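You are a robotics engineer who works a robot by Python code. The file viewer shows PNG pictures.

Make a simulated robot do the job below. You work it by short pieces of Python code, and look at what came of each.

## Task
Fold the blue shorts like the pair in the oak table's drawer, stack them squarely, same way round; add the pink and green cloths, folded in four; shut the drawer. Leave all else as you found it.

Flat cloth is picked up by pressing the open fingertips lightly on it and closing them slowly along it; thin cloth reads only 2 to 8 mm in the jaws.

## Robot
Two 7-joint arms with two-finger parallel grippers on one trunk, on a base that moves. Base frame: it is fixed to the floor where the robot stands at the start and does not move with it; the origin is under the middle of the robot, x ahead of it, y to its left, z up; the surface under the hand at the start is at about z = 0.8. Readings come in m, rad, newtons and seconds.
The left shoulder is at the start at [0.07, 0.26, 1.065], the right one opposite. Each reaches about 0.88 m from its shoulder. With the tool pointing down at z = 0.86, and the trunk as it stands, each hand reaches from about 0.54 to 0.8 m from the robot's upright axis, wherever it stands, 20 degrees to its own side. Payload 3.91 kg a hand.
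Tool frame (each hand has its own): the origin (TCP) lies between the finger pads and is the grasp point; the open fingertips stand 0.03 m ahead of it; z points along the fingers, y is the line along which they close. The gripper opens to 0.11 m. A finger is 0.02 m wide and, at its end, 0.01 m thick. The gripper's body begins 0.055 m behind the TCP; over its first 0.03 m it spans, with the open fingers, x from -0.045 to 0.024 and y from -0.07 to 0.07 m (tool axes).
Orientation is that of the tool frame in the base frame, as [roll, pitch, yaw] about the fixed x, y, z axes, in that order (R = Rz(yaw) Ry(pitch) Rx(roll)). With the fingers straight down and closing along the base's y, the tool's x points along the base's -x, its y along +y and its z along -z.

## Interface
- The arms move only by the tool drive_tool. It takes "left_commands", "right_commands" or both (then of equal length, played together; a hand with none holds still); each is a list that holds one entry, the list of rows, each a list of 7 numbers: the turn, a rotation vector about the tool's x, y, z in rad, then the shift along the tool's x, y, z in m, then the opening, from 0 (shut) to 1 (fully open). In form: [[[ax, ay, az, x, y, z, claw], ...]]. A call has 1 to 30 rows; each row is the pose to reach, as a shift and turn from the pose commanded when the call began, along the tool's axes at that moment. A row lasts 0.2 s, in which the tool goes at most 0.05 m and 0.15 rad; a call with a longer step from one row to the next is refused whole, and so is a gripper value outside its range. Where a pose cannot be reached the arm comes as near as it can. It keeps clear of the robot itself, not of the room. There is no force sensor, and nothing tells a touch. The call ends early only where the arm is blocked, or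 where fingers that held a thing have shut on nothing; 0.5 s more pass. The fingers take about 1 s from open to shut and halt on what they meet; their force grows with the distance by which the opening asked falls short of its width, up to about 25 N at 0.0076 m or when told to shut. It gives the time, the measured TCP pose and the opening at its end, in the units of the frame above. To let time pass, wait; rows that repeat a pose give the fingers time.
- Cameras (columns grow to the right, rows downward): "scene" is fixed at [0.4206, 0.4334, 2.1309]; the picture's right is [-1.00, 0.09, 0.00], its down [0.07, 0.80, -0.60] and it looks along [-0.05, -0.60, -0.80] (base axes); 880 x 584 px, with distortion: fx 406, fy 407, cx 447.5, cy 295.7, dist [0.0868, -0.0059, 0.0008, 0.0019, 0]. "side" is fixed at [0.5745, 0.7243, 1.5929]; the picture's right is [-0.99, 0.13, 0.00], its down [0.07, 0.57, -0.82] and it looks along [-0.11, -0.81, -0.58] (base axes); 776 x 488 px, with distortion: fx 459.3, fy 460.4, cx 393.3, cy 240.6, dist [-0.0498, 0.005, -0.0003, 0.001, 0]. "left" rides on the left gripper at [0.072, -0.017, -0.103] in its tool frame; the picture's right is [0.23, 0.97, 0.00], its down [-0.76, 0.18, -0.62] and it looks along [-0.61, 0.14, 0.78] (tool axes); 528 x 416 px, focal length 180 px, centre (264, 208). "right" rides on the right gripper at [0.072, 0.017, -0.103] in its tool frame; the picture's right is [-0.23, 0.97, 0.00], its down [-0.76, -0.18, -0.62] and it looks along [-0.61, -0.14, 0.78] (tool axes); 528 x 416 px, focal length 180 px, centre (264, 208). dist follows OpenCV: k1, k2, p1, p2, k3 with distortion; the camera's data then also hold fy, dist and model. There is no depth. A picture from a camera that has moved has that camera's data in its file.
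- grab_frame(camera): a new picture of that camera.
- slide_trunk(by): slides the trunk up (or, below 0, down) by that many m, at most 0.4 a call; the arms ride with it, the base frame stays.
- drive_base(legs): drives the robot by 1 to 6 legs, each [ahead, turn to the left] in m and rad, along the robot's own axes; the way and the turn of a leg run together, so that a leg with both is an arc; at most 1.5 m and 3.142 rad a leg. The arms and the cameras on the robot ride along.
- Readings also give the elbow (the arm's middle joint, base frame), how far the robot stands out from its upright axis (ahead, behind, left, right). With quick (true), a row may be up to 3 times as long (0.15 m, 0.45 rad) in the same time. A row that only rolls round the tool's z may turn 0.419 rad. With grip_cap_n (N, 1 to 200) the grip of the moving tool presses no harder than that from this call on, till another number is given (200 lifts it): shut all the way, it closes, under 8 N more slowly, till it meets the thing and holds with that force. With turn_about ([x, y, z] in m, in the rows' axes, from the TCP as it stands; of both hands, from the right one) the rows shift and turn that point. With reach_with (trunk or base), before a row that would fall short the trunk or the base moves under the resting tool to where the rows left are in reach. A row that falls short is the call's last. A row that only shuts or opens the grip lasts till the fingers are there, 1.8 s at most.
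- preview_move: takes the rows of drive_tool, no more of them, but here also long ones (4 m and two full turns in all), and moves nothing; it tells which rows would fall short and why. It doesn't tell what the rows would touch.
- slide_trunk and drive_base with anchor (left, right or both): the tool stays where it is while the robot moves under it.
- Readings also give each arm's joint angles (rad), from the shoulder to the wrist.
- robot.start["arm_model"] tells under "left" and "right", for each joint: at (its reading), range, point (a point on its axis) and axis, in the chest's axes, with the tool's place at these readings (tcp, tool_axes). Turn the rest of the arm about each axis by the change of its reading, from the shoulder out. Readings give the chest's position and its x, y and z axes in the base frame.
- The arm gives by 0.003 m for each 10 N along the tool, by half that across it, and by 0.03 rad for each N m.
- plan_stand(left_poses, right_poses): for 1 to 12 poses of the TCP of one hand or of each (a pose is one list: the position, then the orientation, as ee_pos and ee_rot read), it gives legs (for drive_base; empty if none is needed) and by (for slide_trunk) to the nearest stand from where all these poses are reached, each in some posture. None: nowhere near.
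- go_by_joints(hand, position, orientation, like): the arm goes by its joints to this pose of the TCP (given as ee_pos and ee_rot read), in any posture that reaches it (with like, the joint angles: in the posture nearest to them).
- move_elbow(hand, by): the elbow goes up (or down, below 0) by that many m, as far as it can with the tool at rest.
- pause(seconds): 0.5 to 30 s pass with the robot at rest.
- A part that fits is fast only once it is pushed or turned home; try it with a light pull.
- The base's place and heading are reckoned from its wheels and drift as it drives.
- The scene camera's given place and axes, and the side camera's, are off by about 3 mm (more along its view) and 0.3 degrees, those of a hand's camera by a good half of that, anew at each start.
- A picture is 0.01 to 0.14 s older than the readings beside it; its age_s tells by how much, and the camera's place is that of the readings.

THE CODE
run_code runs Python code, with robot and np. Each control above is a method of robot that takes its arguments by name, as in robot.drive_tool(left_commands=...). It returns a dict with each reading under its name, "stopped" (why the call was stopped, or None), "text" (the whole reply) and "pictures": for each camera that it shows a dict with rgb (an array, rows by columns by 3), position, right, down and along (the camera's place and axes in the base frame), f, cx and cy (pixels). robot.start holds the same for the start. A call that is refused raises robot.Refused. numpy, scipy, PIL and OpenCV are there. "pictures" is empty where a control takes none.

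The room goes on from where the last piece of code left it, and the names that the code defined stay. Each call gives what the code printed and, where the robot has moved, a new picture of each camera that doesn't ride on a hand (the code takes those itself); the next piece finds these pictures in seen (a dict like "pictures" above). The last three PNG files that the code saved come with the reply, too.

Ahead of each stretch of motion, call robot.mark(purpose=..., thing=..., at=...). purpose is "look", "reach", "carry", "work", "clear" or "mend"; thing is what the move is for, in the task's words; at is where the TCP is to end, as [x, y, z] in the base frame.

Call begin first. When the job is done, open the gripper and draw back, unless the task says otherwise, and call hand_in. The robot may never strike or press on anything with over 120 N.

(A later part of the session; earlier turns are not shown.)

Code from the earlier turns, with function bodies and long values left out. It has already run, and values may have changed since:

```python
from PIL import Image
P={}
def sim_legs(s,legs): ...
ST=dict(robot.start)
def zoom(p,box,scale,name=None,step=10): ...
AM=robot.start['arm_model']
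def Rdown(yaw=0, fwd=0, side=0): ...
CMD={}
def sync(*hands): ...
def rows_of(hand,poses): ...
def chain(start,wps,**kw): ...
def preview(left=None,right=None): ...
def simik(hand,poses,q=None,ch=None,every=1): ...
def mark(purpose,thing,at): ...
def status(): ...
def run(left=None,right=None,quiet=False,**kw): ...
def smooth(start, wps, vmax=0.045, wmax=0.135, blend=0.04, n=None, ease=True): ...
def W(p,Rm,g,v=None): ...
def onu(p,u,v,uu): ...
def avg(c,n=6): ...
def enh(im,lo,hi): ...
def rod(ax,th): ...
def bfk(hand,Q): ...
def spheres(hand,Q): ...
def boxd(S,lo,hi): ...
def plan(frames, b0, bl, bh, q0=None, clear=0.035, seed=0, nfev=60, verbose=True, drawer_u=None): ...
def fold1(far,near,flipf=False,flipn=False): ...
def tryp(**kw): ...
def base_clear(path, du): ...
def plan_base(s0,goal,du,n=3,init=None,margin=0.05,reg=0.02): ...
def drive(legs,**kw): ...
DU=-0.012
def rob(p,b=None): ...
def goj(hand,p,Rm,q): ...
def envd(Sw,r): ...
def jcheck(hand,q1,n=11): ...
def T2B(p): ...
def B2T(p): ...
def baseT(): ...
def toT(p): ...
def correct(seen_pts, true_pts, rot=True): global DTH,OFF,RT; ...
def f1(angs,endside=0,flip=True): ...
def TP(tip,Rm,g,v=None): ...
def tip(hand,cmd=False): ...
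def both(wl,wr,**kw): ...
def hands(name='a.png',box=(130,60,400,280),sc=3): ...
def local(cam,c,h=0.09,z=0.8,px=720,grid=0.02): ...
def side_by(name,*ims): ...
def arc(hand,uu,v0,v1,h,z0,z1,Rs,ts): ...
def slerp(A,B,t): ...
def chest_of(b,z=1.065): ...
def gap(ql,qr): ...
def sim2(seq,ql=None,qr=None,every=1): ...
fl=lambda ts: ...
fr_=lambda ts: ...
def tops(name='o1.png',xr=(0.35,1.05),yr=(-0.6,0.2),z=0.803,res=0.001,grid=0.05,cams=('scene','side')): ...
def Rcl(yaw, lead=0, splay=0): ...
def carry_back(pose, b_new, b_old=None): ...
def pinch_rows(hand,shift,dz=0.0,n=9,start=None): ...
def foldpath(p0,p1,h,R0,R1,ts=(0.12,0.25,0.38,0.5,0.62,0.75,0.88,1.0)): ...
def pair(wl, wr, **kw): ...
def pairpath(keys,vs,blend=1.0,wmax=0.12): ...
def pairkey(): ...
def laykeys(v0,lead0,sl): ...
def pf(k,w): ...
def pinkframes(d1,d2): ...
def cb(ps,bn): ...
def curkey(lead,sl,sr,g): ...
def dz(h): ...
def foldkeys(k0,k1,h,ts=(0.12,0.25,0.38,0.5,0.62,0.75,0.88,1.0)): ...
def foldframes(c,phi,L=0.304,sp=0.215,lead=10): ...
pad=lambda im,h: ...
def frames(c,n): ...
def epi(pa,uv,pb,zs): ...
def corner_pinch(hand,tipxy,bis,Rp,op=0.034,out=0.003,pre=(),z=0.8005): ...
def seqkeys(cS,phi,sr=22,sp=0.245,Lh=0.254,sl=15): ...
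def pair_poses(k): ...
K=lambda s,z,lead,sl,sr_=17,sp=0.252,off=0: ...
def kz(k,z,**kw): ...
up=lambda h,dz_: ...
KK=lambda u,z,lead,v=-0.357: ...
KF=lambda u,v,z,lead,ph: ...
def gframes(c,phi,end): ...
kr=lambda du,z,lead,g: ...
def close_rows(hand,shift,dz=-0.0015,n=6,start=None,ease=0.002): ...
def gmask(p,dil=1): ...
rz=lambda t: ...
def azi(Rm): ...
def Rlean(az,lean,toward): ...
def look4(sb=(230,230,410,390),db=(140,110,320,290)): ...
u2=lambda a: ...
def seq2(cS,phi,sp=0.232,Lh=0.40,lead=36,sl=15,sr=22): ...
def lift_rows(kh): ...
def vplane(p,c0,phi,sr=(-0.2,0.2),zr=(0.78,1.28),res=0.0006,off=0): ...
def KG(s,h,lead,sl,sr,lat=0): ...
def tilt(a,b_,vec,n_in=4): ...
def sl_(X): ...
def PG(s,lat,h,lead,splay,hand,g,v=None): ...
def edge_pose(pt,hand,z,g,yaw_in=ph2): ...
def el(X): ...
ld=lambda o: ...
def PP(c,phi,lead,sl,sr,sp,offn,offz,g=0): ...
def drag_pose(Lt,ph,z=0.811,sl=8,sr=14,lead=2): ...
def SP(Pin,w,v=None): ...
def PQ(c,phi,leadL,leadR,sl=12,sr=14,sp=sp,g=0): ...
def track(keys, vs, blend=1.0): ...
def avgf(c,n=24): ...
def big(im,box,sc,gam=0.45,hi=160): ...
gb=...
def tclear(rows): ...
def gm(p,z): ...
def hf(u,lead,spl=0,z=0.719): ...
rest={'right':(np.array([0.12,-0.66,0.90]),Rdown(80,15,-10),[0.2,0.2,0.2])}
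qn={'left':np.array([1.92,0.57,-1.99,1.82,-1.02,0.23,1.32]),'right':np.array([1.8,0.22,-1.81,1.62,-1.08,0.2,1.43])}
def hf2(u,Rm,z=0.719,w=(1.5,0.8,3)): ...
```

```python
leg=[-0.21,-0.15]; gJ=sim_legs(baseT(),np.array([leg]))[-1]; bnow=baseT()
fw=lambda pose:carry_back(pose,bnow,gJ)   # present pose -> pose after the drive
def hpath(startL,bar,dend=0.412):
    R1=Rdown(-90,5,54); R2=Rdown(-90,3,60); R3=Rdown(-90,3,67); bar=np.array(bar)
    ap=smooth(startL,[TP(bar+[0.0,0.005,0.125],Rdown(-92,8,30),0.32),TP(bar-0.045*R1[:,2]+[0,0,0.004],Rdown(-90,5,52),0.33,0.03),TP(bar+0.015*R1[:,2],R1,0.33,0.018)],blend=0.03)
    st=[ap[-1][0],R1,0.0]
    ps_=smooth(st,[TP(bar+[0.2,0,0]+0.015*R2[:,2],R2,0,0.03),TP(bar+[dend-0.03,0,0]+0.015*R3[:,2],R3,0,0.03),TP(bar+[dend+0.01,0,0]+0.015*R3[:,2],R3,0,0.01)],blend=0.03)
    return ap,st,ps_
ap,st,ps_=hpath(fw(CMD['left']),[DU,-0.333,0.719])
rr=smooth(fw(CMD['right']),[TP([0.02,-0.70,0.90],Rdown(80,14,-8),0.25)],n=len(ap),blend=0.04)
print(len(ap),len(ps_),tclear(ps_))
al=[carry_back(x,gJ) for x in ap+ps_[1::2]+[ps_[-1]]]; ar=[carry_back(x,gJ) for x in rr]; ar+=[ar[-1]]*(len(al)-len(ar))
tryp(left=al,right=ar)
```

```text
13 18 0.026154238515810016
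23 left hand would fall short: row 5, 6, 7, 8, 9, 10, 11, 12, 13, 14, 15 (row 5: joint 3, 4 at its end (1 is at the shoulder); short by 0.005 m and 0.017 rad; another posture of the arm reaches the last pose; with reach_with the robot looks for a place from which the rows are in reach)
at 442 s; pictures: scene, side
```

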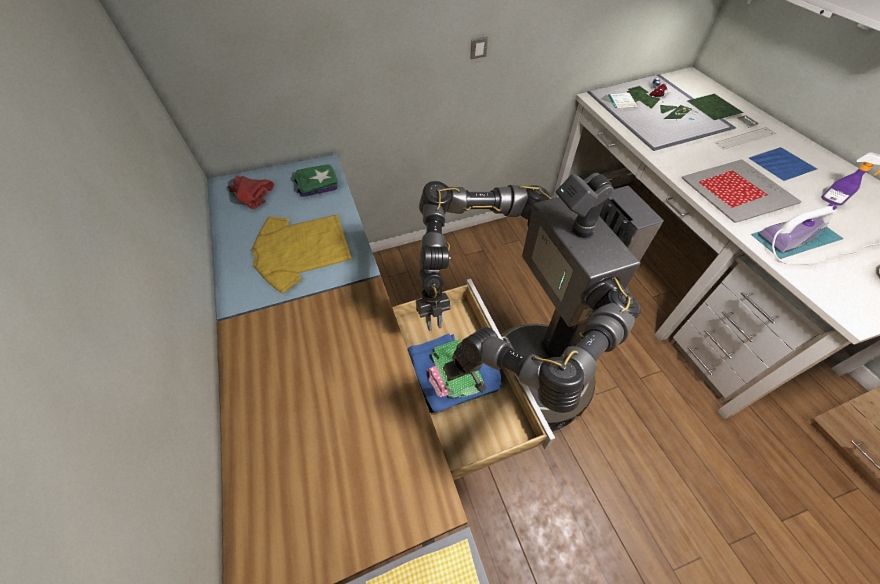

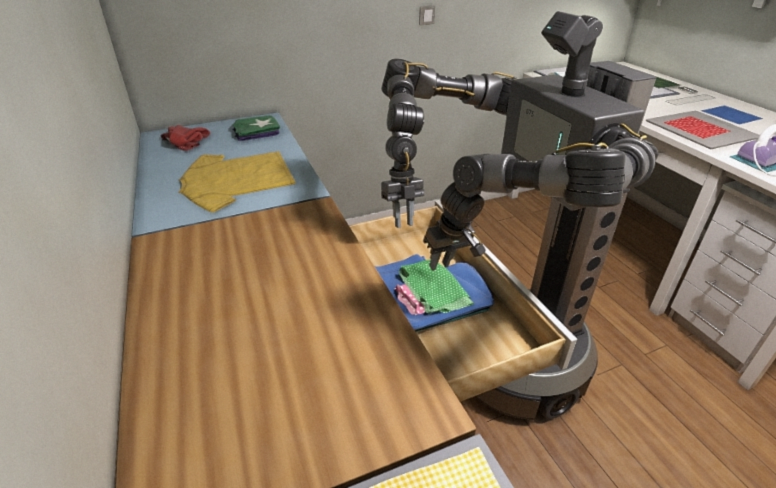

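```python
def hpath(startL,bar,dend=0.412,l1=8,l2=34,l3=46,yaw=-90):
    R1=Rdown(yaw,5,l3); R2=Rdown(-90,3,58); R3=Rdown(-90,3,68); bar=np.array(bar)
    ap=smooth(startL,[TP(bar+[-0.012,0.005,0.115],Rdown(yaw-2,8,l1),0.32),TP(bar-0.04*R1[:,2],Rdown(yaw,5,l2),0.33,0.03),TP(bar+0.013*R1[:,2],R1,0.33,0.018)],blend=0.03)
    st=[ap[-1][0],R1,0.0]
    ps_=smooth(st,[TP(bar+[0.2,0,0]+0.013*R2[:,2],R2,0,0.03),TP(bar+[dend-0.03,0,0]+0.013*R3[:,2],R3,0,0.03),TP(bar+[dend+0.01,0,0]+0.013*R3[:,2],R3,0,0.01)],blend=0.03)
    return ap,st,ps_
for leg,kw in [([-0.21,-0.15],{}),([-0.24,-0.15],dict(l2=40,l3=48)),([-0.24,-0.25],dict(l2=40,l3=48)),([-0.27,-0.15],dict(l1=15,l2=48,l3=52)),([-0.32,-0.1],dict(l1=25,l2=54,l3=56))]:
    gJ=sim_legs(baseT(),np.array([leg]))[-1]
    ap,st,ps_=hpath(fw(CMD['left']),[DU,-0.333,0.719],**kw)
    al=[carry_back(x,gJ) for x in ap+ps_[1::2]+[ps_[-1]]]
    ar=[carry_back(x,gJ) for x in smooth(fw(CMD['right']),[TP([gJ[0]+0.49,-0.72,0.90],Rdown(80,14,-8),0.25)],n=len(ap),blend=0.04)]; ar+=[ar[-1]]*(len(al)-len(ar))
    print(leg,len(ap)); tryp(left=al,right=ar)
```

```text
[-0.21, -0.15] 11
21 left hand would fall short: row 8, 9, 10, 11, 12 (row 8: joint 3, 7 at its end (1 is at the shoulder); short by 0.003 m and 0.017 rad; another posture of the arm reaches the last pose; with reach_with the robot looks for a place from which the rows are in reach)
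[-0.24, -0.15] 11
21 left hand would fall short: row 8, 9, 10, 11, 19, 20, 21 (row 8: joint 3, 5, 7 at its end (1 is at the shoulder); short by 0.008 m and 0.035 rad; the last pose is in reach with the trunk moved by -0.05 m; with reach_with the robot looks for a place from which the rows are in reach)
[-0.24, -0.25] 11
21 left hand would fall short: row 7, 8, 9, 10, 11, 12, 13 (row 7: joint 3, 7 at its end (1 is at the shoulder); short by 0.005 m and 0.035 rad; another posture of the arm reaches the last pose; with reach_with the robot looks for a place from which the rows are in reach)
[-0.27, -0.15] 11
21 left hand would fall short: row 7, 8, 9, 10, 11, 18, 19, 20, 21 (row 7: joint 3, 5 at its end (1 is at the shoulder); short by 0.009 m and 0.052 rad; the last pose is in reach with the trunk moved by -0.15 m; with reach_with the robot looks for a place from which the rows are in reach)
[-0.32, -0.1] 11
21 left hand would fall short: row 8, 17, 18, 19, 20, 21 (row 8: joint 3, 5 at its end (1 is at the shoulder); short by 0.009 m and 0.035 rad; no clear posture reaches the last pose from here; it does with the base 0.1 m ahead and 0.0 to the left and the trunk moved by -0.3; with reach_with the robot looks for a place from which the rows are in reach)
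at 442 s; pictures: scene, side
```

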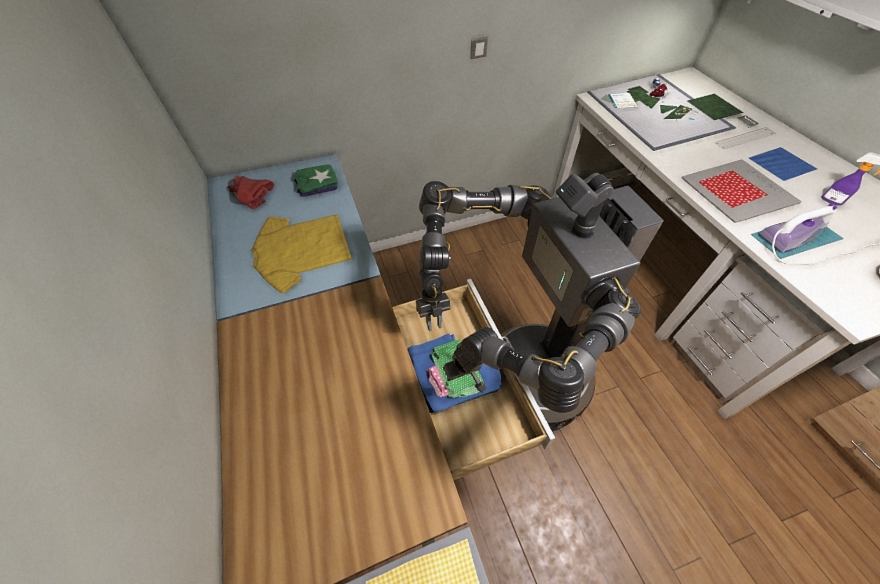

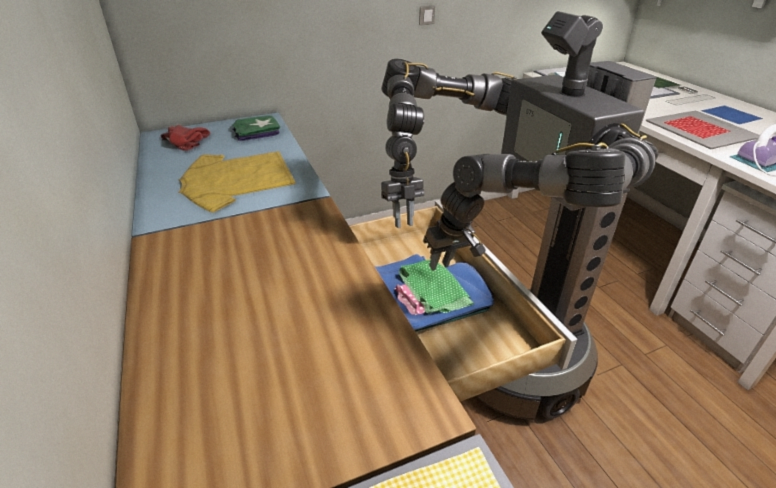

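```python
def hpath(startL,bar,dend=0.412,l0=15,le=44,sp_=6):
    R1=Rdown(-90,sp_,l0); R2=Rdown(-90,sp_,(l0+le)/2); R3=Rdown(-90,sp_,le); bar=np.array(bar)
    ap=smooth(startL,[TP(bar-0.12*R1[:,2]+[0.012,0,0],Rdown(-91,sp_+2,l0-4),0.28),TP(bar-0.04*R1[:,2],R1,0.28,0.03),TP(bar+0.015*R1[:,2],R1,0.28,0.018)],blend=0.03)
    st=[ap[-1][0],R1,0.0]
    ps_=smooth(st,[TP(bar+[0.19,0,0]+0.015*R2[:,2],R2,0,0.03),TP(bar+[dend-0.03,0,0]+0.015*R3[:,2],R3,0,0.03),TP(bar+[dend+0.008,0,0]+0.015*R3[:,2],R3,0,0.01)],blend=0.03)
    return ap,st,ps_
for leg,kw in [([-0.10,-0.05],dict(l0=8)),([-0.14,-0.08],dict(l0=14)),([-0.17,-0.10],dict(l0=18))]:
    gJ=sim_legs(baseT(),np.array([leg]))[-1]
    ap,st,ps_=hpath(fw(CMD['left']),[DU,-0.333,0.719],**kw)
    al=[carry_back(x,gJ) for x in ap+ps_[1::2]+[ps_[-1]]]
    ar=[carry_back(x,gJ) for x in smooth(fw(CMD['right']),[TP([gJ[0]+0.50,-0.68,0.90],Rdown(85,14,-6),0.25)],n=len(ap),blend=0.04)]; ar+=[ar[-1]]*(len(al)-len(ar))
    print(leg,len(ap),round(tclear(ps_),3)); tryp(left=al,right=ar)
```

```text
[-0.1, -0.05] 12 0.003
22 every row is in reach
[-0.14, -0.08] 12 0.003
22 every row is in reach
[-0.17, -0.1] 11 0.003
21 every row is in reach
at 442 s; pictures: scene, side
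```

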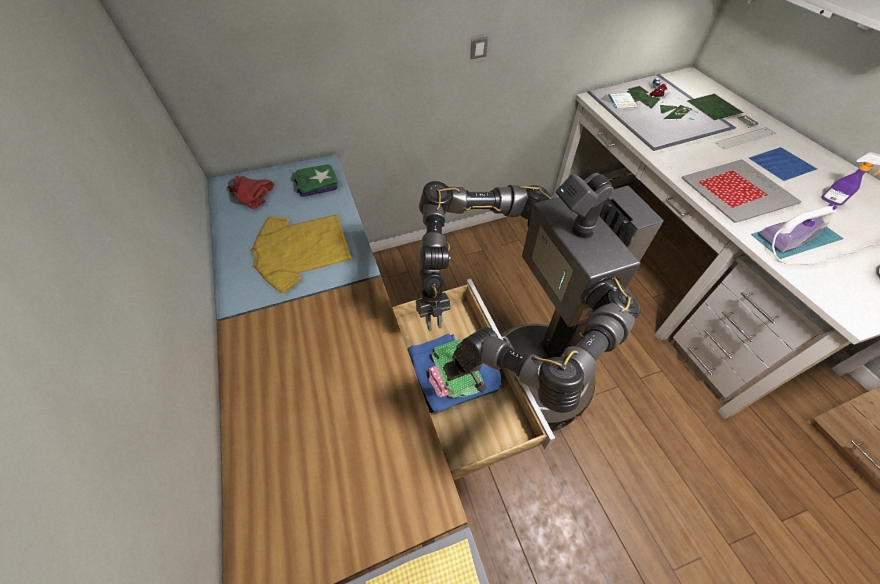

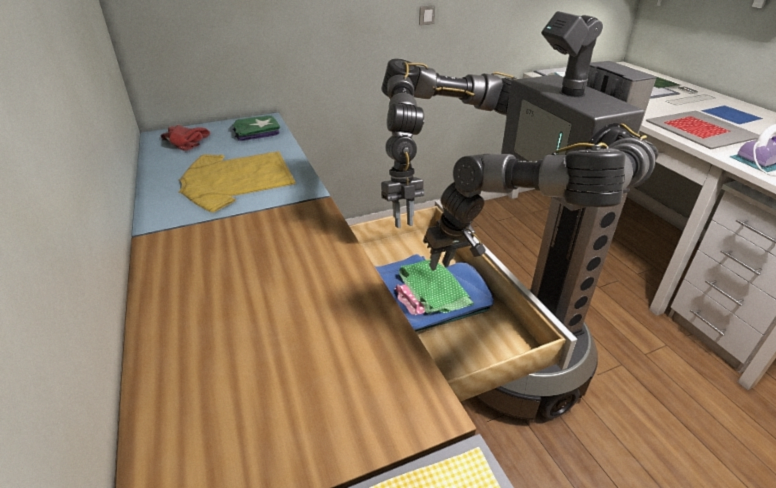

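```python
leg=[-0.14,-0.08]; gJ=sim_legs(baseT(),np.array([leg]))[-1]
ap,st,ps_=hpath(fw(CMD['left']),[DU,-0.333,0.719],l0=15,le=60)
al=[carry_back(x,gJ) for x in ap+ps_[1::2]+[ps_[-1]]]
ar=[carry_back(x,gJ) for x in smooth(fw(CMD['right']),[TP([0.10,-0.66,0.90],Rdown(85,14,-6),0.25)],n=len(ap),blend=0.04)]; ar+=[ar[-1]]*(len(al)-len(ar))
print(round(tclear(ps_),3))
if tryp(left=al,right=ar):
    mark('reach','drawer',[DU,-0.333,0.73])
    drive([leg]); sync()
    for h in CMD: CMD[h][2]=0.25
    bar=np.array([DU,-0.333,0.719]); R1=Rdown(-90,6,15)
    a,b_=both([TP(bar-0.12*R1[:,2]+[0.012,0,0],Rdown(-91,8,11),0.28),TP(bar-0.04*R1[:,2],R1,0.28,0.03)],[TP([0.10,-0.66,0.90],Rdown(85,14,-6),0.25)],blend=0.03)
    run(left=a,right=b_)
    for c in ['scene','side','left','right']: P[c]=avg(c,3)
    side_by('a.png',zoom(P['left'],(150,30,400,260),4,None,10),local('left',(0.0,-0.333),0.1,0.719,920,0.01))
    side_by('c.png',local('scene',(0.22,-0.35),0.22,0.72,880,0.02),local('side',(0.22,-0.35),0.22,0.72,880,0.02))
```

```text
0.018
22 every row is in reach
left p=[ 0.1567 -0.2854  0.8971] dp=[ 0.0064 -0.0055 -0.0019] drot=[ 0.001  0.003 -0.001] open=0.0272 q=[ 1.92  0.57 -1.99  1.82 -1.02  0.23  1.32]
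right p=[ 0.1473 -0.5008  0.8972] dp=[ 0.0065 -0.0055 -0.0016] drot=[-0.001  0.001  0.002] open=0.0274 q=[ 1.8   0.22 -1.81  1.61 -1.08  0.2   1.43]
t=443.5 base=[-0.403 -0.432 -0.075] chest z=1.111 stopped=None
left p=[-0.0277 -0.3146  0.8588] dp=[0.0025 0.0113 0.0726] drot=[-0.029  0.073 -0.027] open=0.0302 q=[ 2.25  0.06 -2.56  2.51 -0.46 -0.37  2.06]
right p=[ 0.1085 -0.6202  0.9215] dp=[ 0.0122  0.0467 -0.0074] drot=[0.009 0.009 0.016] open=0.0274 q=[ 1.87  0.54 -1.8   1.91 -1.14  0.18  1.42]
t=445.9 base=[-0.404 -0.432 -0.075] chest z=1.110 stopped=None
at 446 s; pictures: scene, side, a.png, c.png
```

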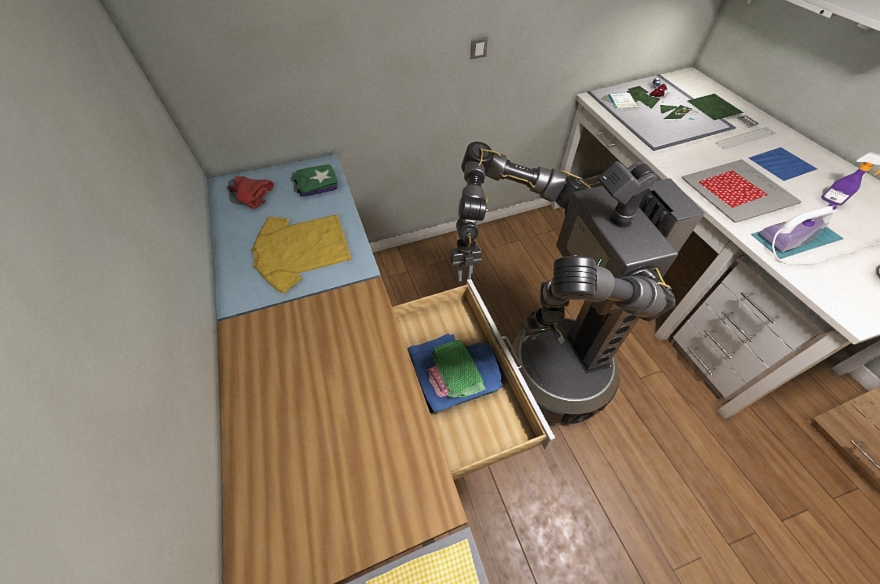

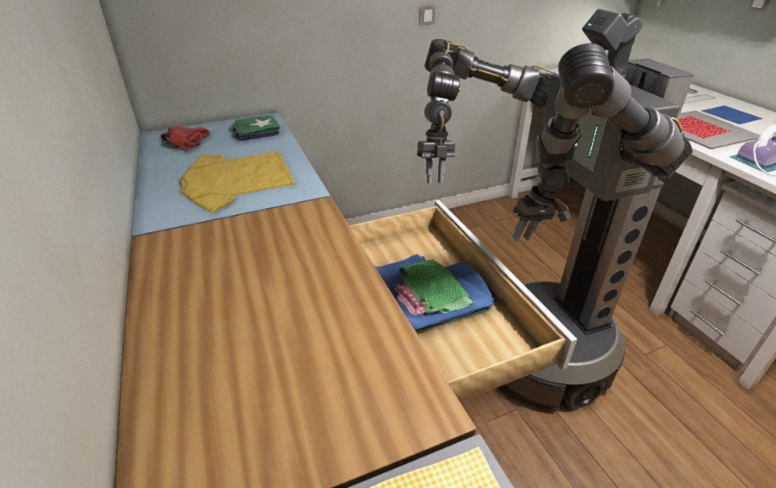

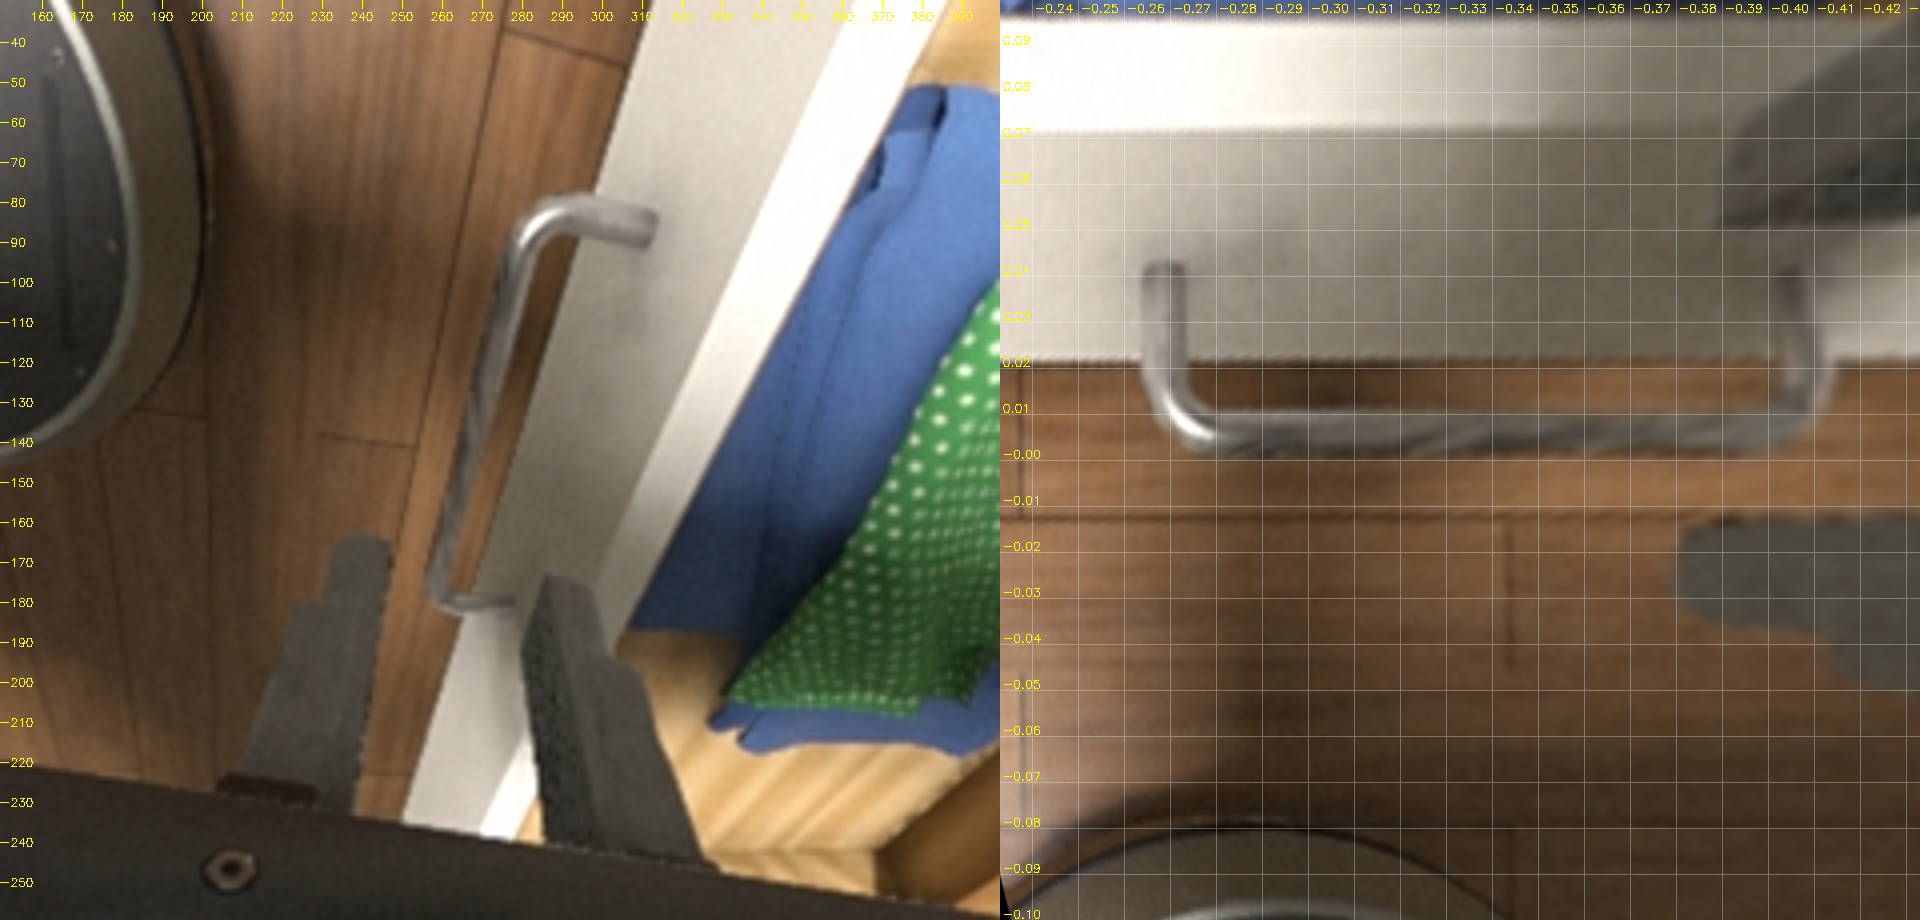

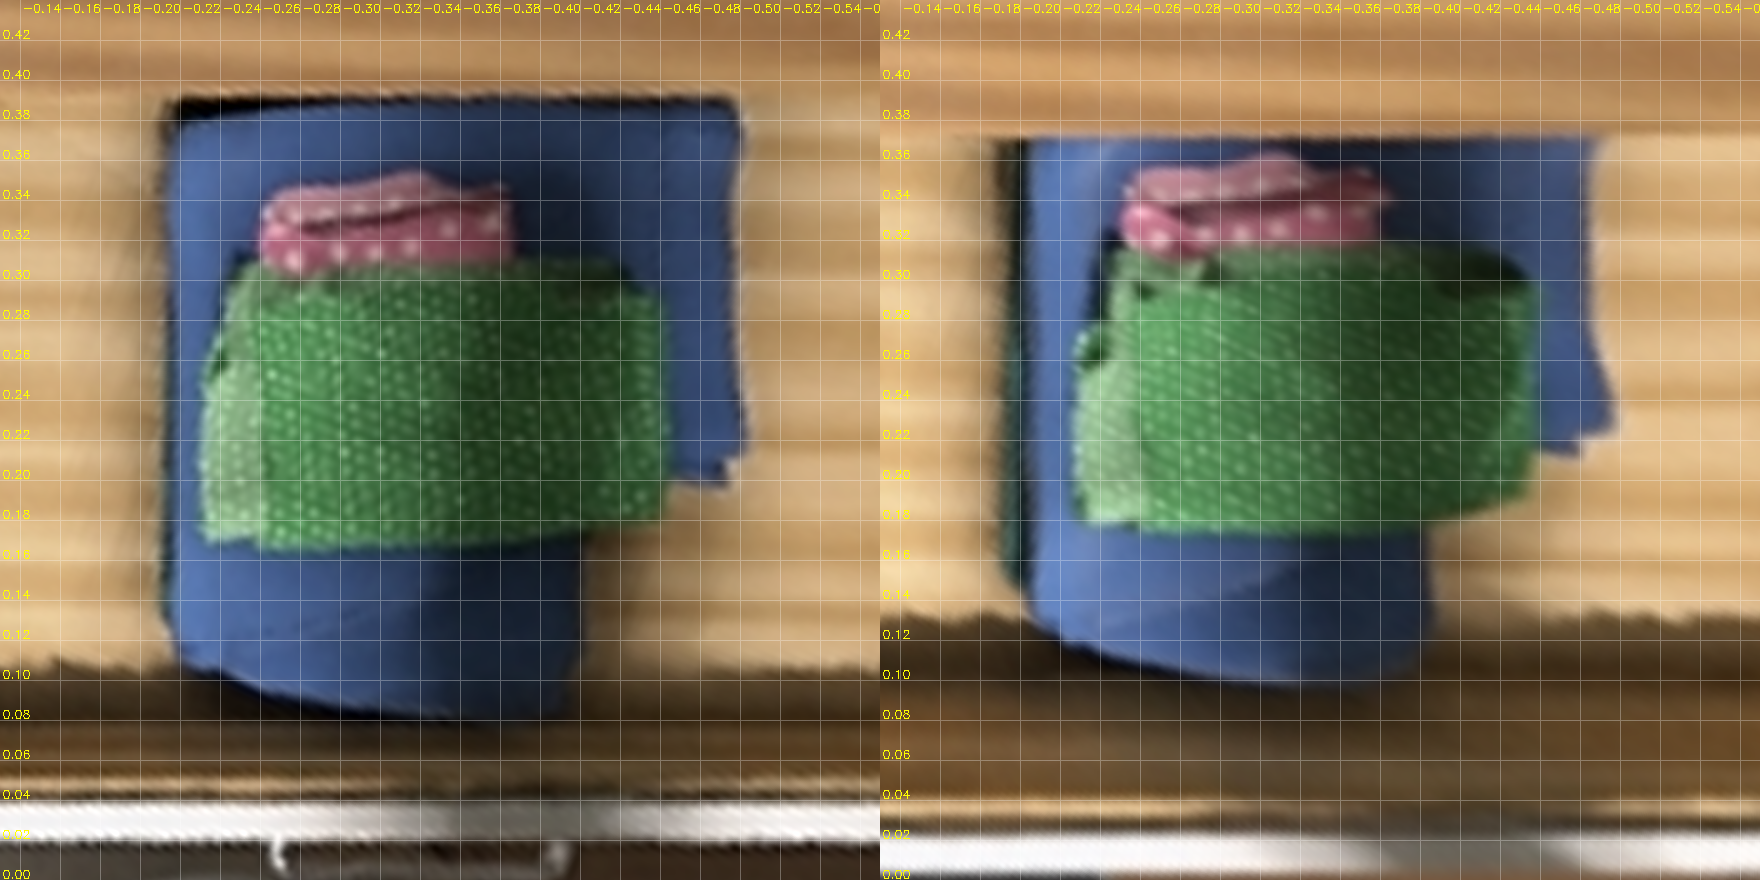

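```python
import inspect
sync()
CMD['left'][2]=0.27; CMD['right'][2]=0.25
status()
for c in ['scene','side','left','right']: P[c]=avg(c,4)
Image.fromarray(P['scene']['rgb']).save('a.png')
Image.fromarray(P['side']['rgb']).save('b.png')
Image.fromarray(np.hstack([zoom(P['left'],(0,0,528,416),2,None,40)])).save('c.png')
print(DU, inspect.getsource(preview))
```

```text
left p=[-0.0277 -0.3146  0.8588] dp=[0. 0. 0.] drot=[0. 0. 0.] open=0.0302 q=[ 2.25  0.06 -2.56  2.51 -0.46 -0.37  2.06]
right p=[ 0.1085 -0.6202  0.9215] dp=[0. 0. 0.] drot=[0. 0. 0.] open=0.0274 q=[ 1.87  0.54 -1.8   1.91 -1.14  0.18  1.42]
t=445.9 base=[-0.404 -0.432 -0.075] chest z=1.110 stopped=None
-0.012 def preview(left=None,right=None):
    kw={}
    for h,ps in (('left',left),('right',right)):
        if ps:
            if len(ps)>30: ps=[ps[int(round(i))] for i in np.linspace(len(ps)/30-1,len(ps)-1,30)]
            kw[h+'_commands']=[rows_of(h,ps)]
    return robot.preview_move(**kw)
at 446 s; pictures: a.png, b.png, c.png
```

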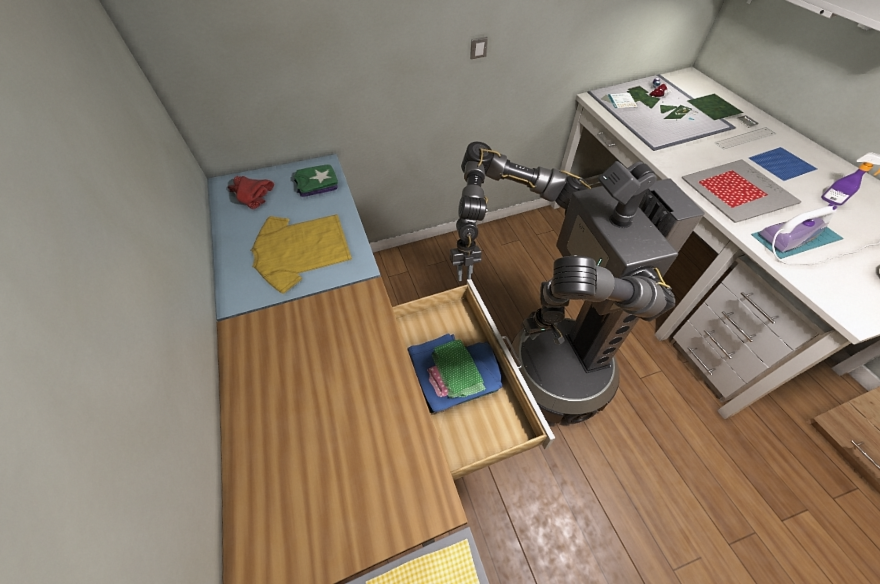

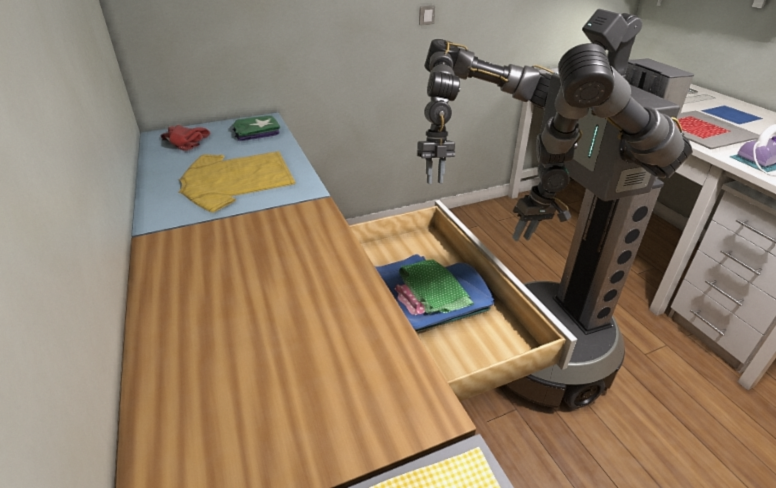

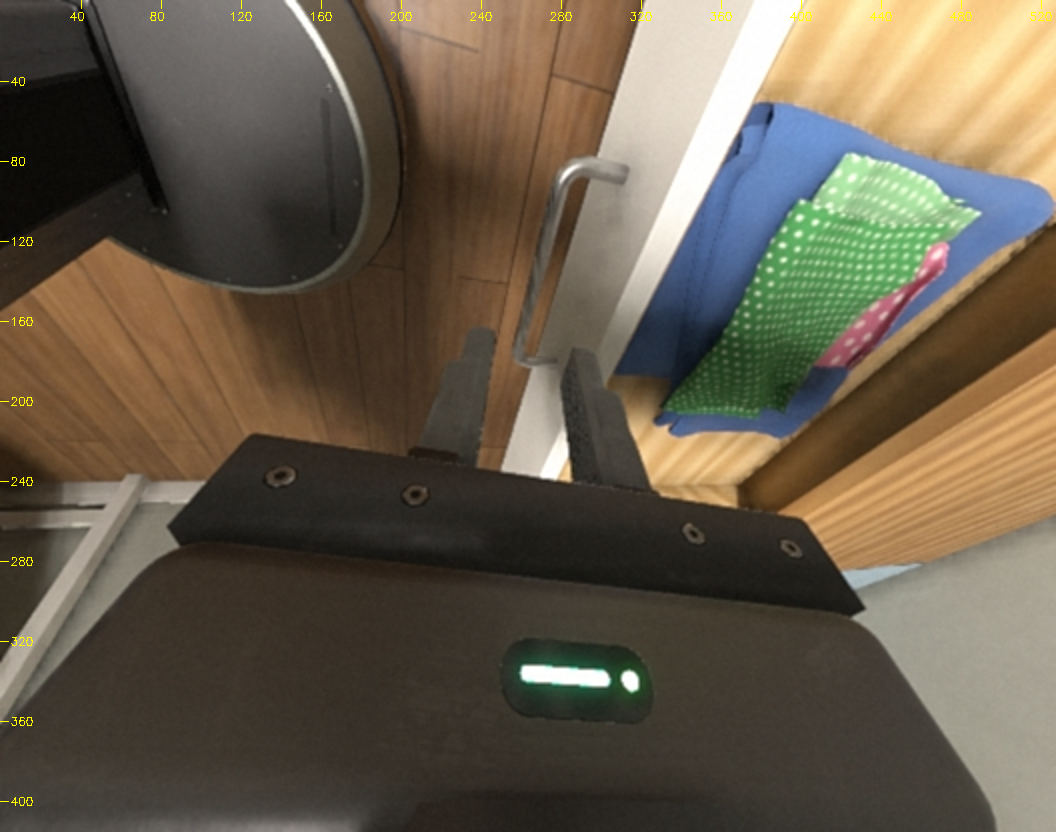

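```python
ims=[local(c,(0.2,-0.34),0.26,0.72,620,0.05) for c in ['scene','side','left']]
side_by('a.png',*ims)
ims=[local(c,(0.03,-0.34),0.12,0.719,620,0.02) for c in ['scene','side','left']]
side_by('b.png',*ims)
Image.fromarray(zoom(P['right'],(0,0,528,416),2,None,40)).save('c.png')
```

```text
at 446 s; pictures: a.png, b.png, c.png
```

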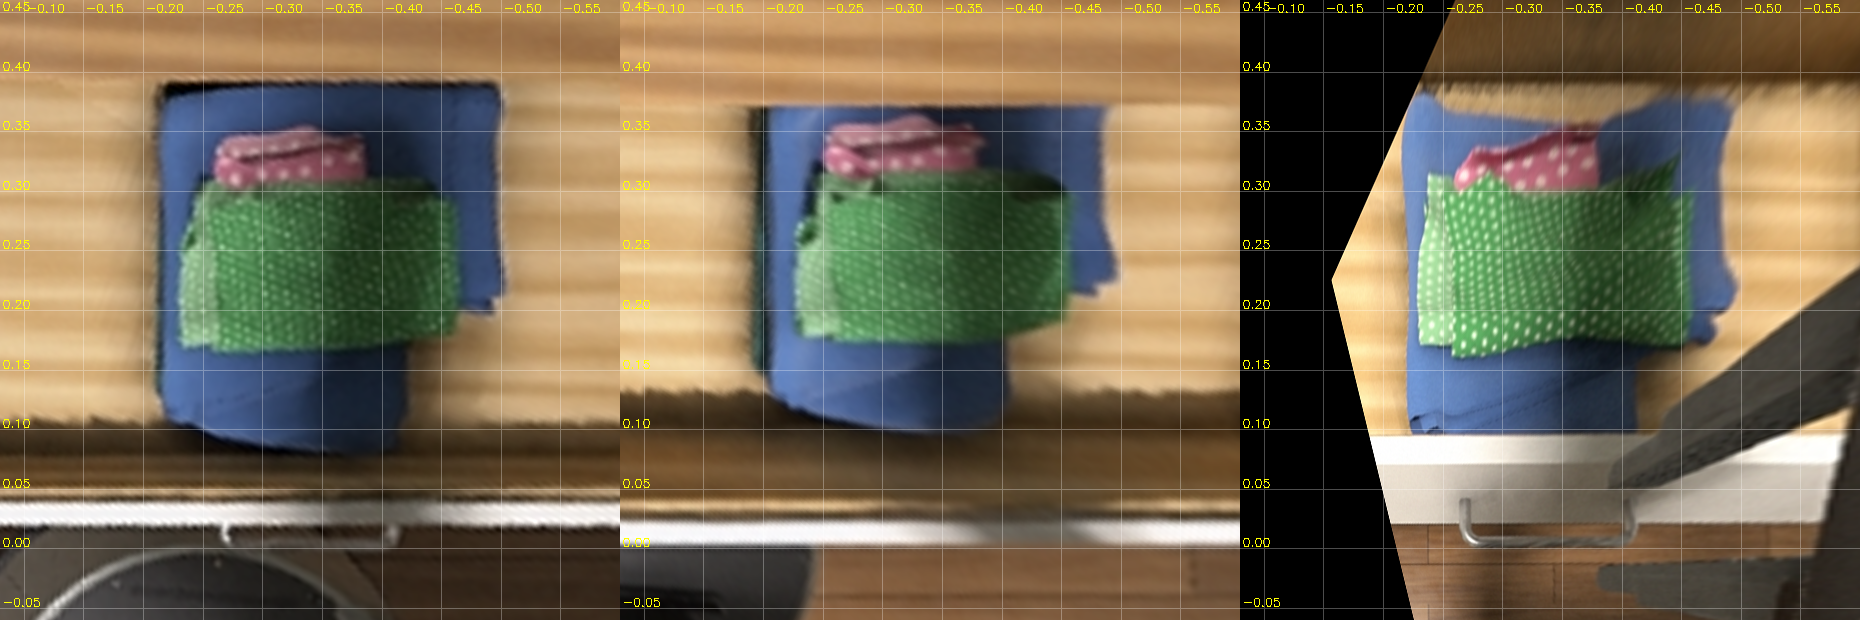

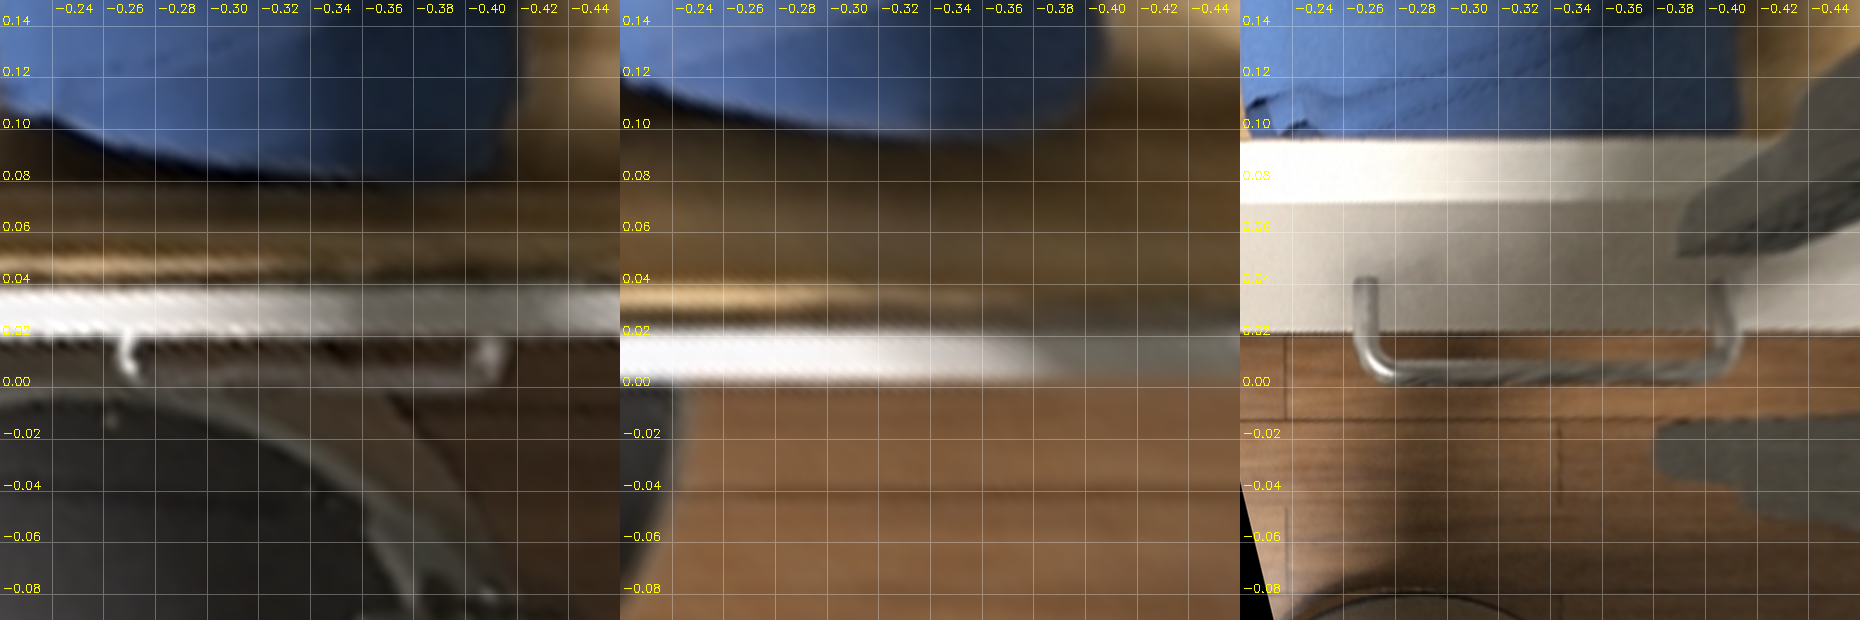

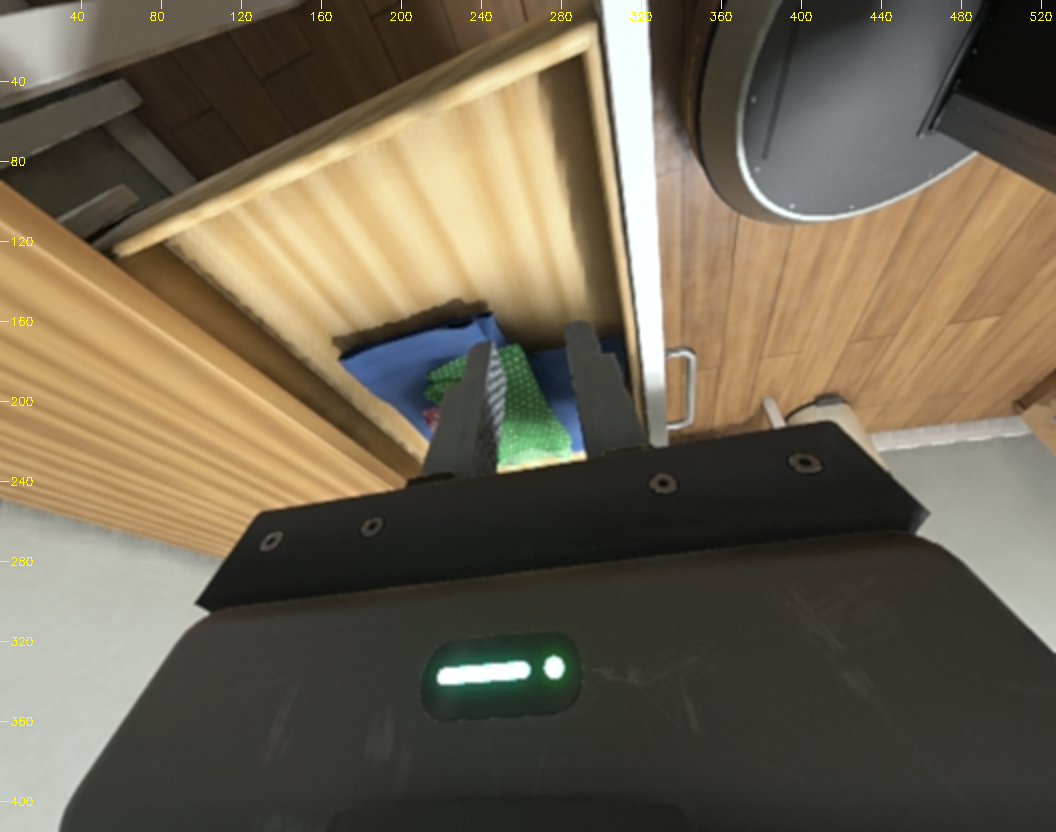

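```python
bar=np.array([0.005,-0.337,0.719])
l0,le,sp_=15,60,6
R1=Rdown(-90,sp_,l0)
print(np.round(CMD['left'][1],3)); print(np.round(R1,3))
ap=smooth(CMD['left'],[TP(bar-0.05*R1[:,2],R1,0.28,0.035),TP(bar+0.015*R1[:,2],R1,0.28,0.018)],blend=0.03)
for r in ap: print(np.round(r[0]+0.03*r[1][:,2],3),round(r[2],2))
tryp(left=ap)
_,st,ps_=hpath(CMD['left'],bar,0.400-bar[0],l0=15,le=60)
print(len(ps_),tclear(ps_),np.round(ps_[-1][0]+0.03*ps_[-1][1][:,2],3))
tryp(left=ap+[st]+ps_)
print(np.round(gb,3).min(0),np.round(gb,3).max(0))
```

```text
[[ 0.018  0.983  0.185]
 [ 0.991  0.007 -0.135]
 [-0.134  0.186 -0.973]]
[[-0.     0.966  0.259]
 [ 0.995  0.027 -0.101]
 [-0.105  0.257 -0.961]]
[-0.02  -0.321  0.818] 0.27
[-0.012 -0.328  0.787] 0.28
[-0.006 -0.333  0.761] 0.28
[-0.002 -0.334  0.744] 0.28
[ 0.003 -0.336  0.727] 0.28
[ 0.007 -0.338  0.71 ] 0.28
[ 0.009 -0.339  0.705] 0.28
7 every row is in reach
18 0.018330140121697754 [ 0.421 -0.338  0.712]
26 every row is in reach
[-0.049 -0.07  -0.25 ] [ 0.05   0.07  -0.055]
at 446 s; pictures: scene, side
```

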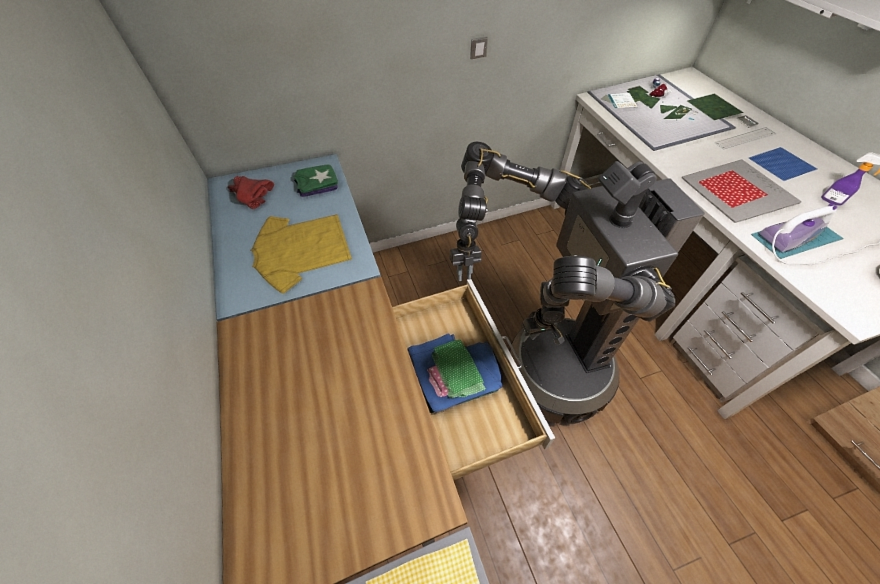

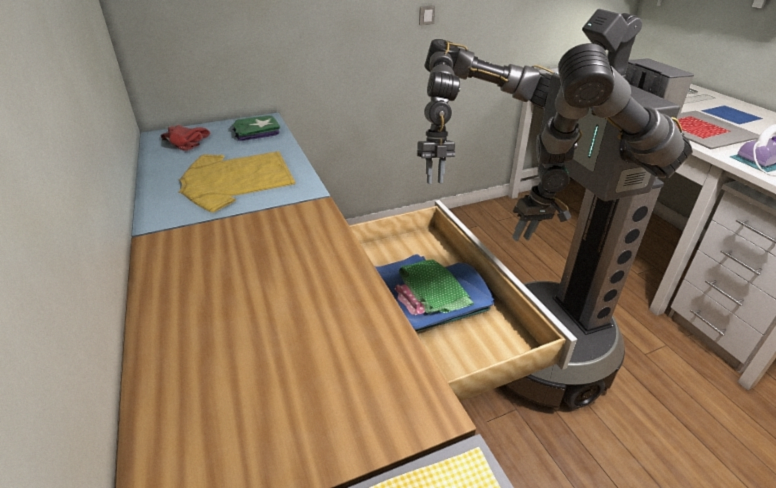

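```python
mark('reach','drawer handle',ap[-1][0])
ok=run(left=ap)
P['left']=avg('left',3)
zoom(P['left'],(130,60,400,280),4,'a.png',20)
Image.fromarray(local('left',(0.02,-0.34),0.09,0.719,720,0.01)).save('b.png')
```

```text
left p=[ 0.0008 -0.336   0.7335] dp=[-0.0004 -0.0005  0.0001] drot=[0.004 0.003 0.002] open=0.0302 q=[ 1.68  0.16 -2.3   2.25 -0.95 -0.6   2.03]
right p=[ 0.1084 -0.6204  0.9217] dp=[-0.0001 -0.0002  0.0002] drot=[0. 0. 0.] open=0.0274 q=[ 1.87  0.54 -1.8   1.91 -1.14  0.18  1.42]
t=447.6 base=[-0.404 -0.432 -0.075] chest z=1.111 stopped=None
at 448 s; pictures: scene, side, a.png, b.png
```

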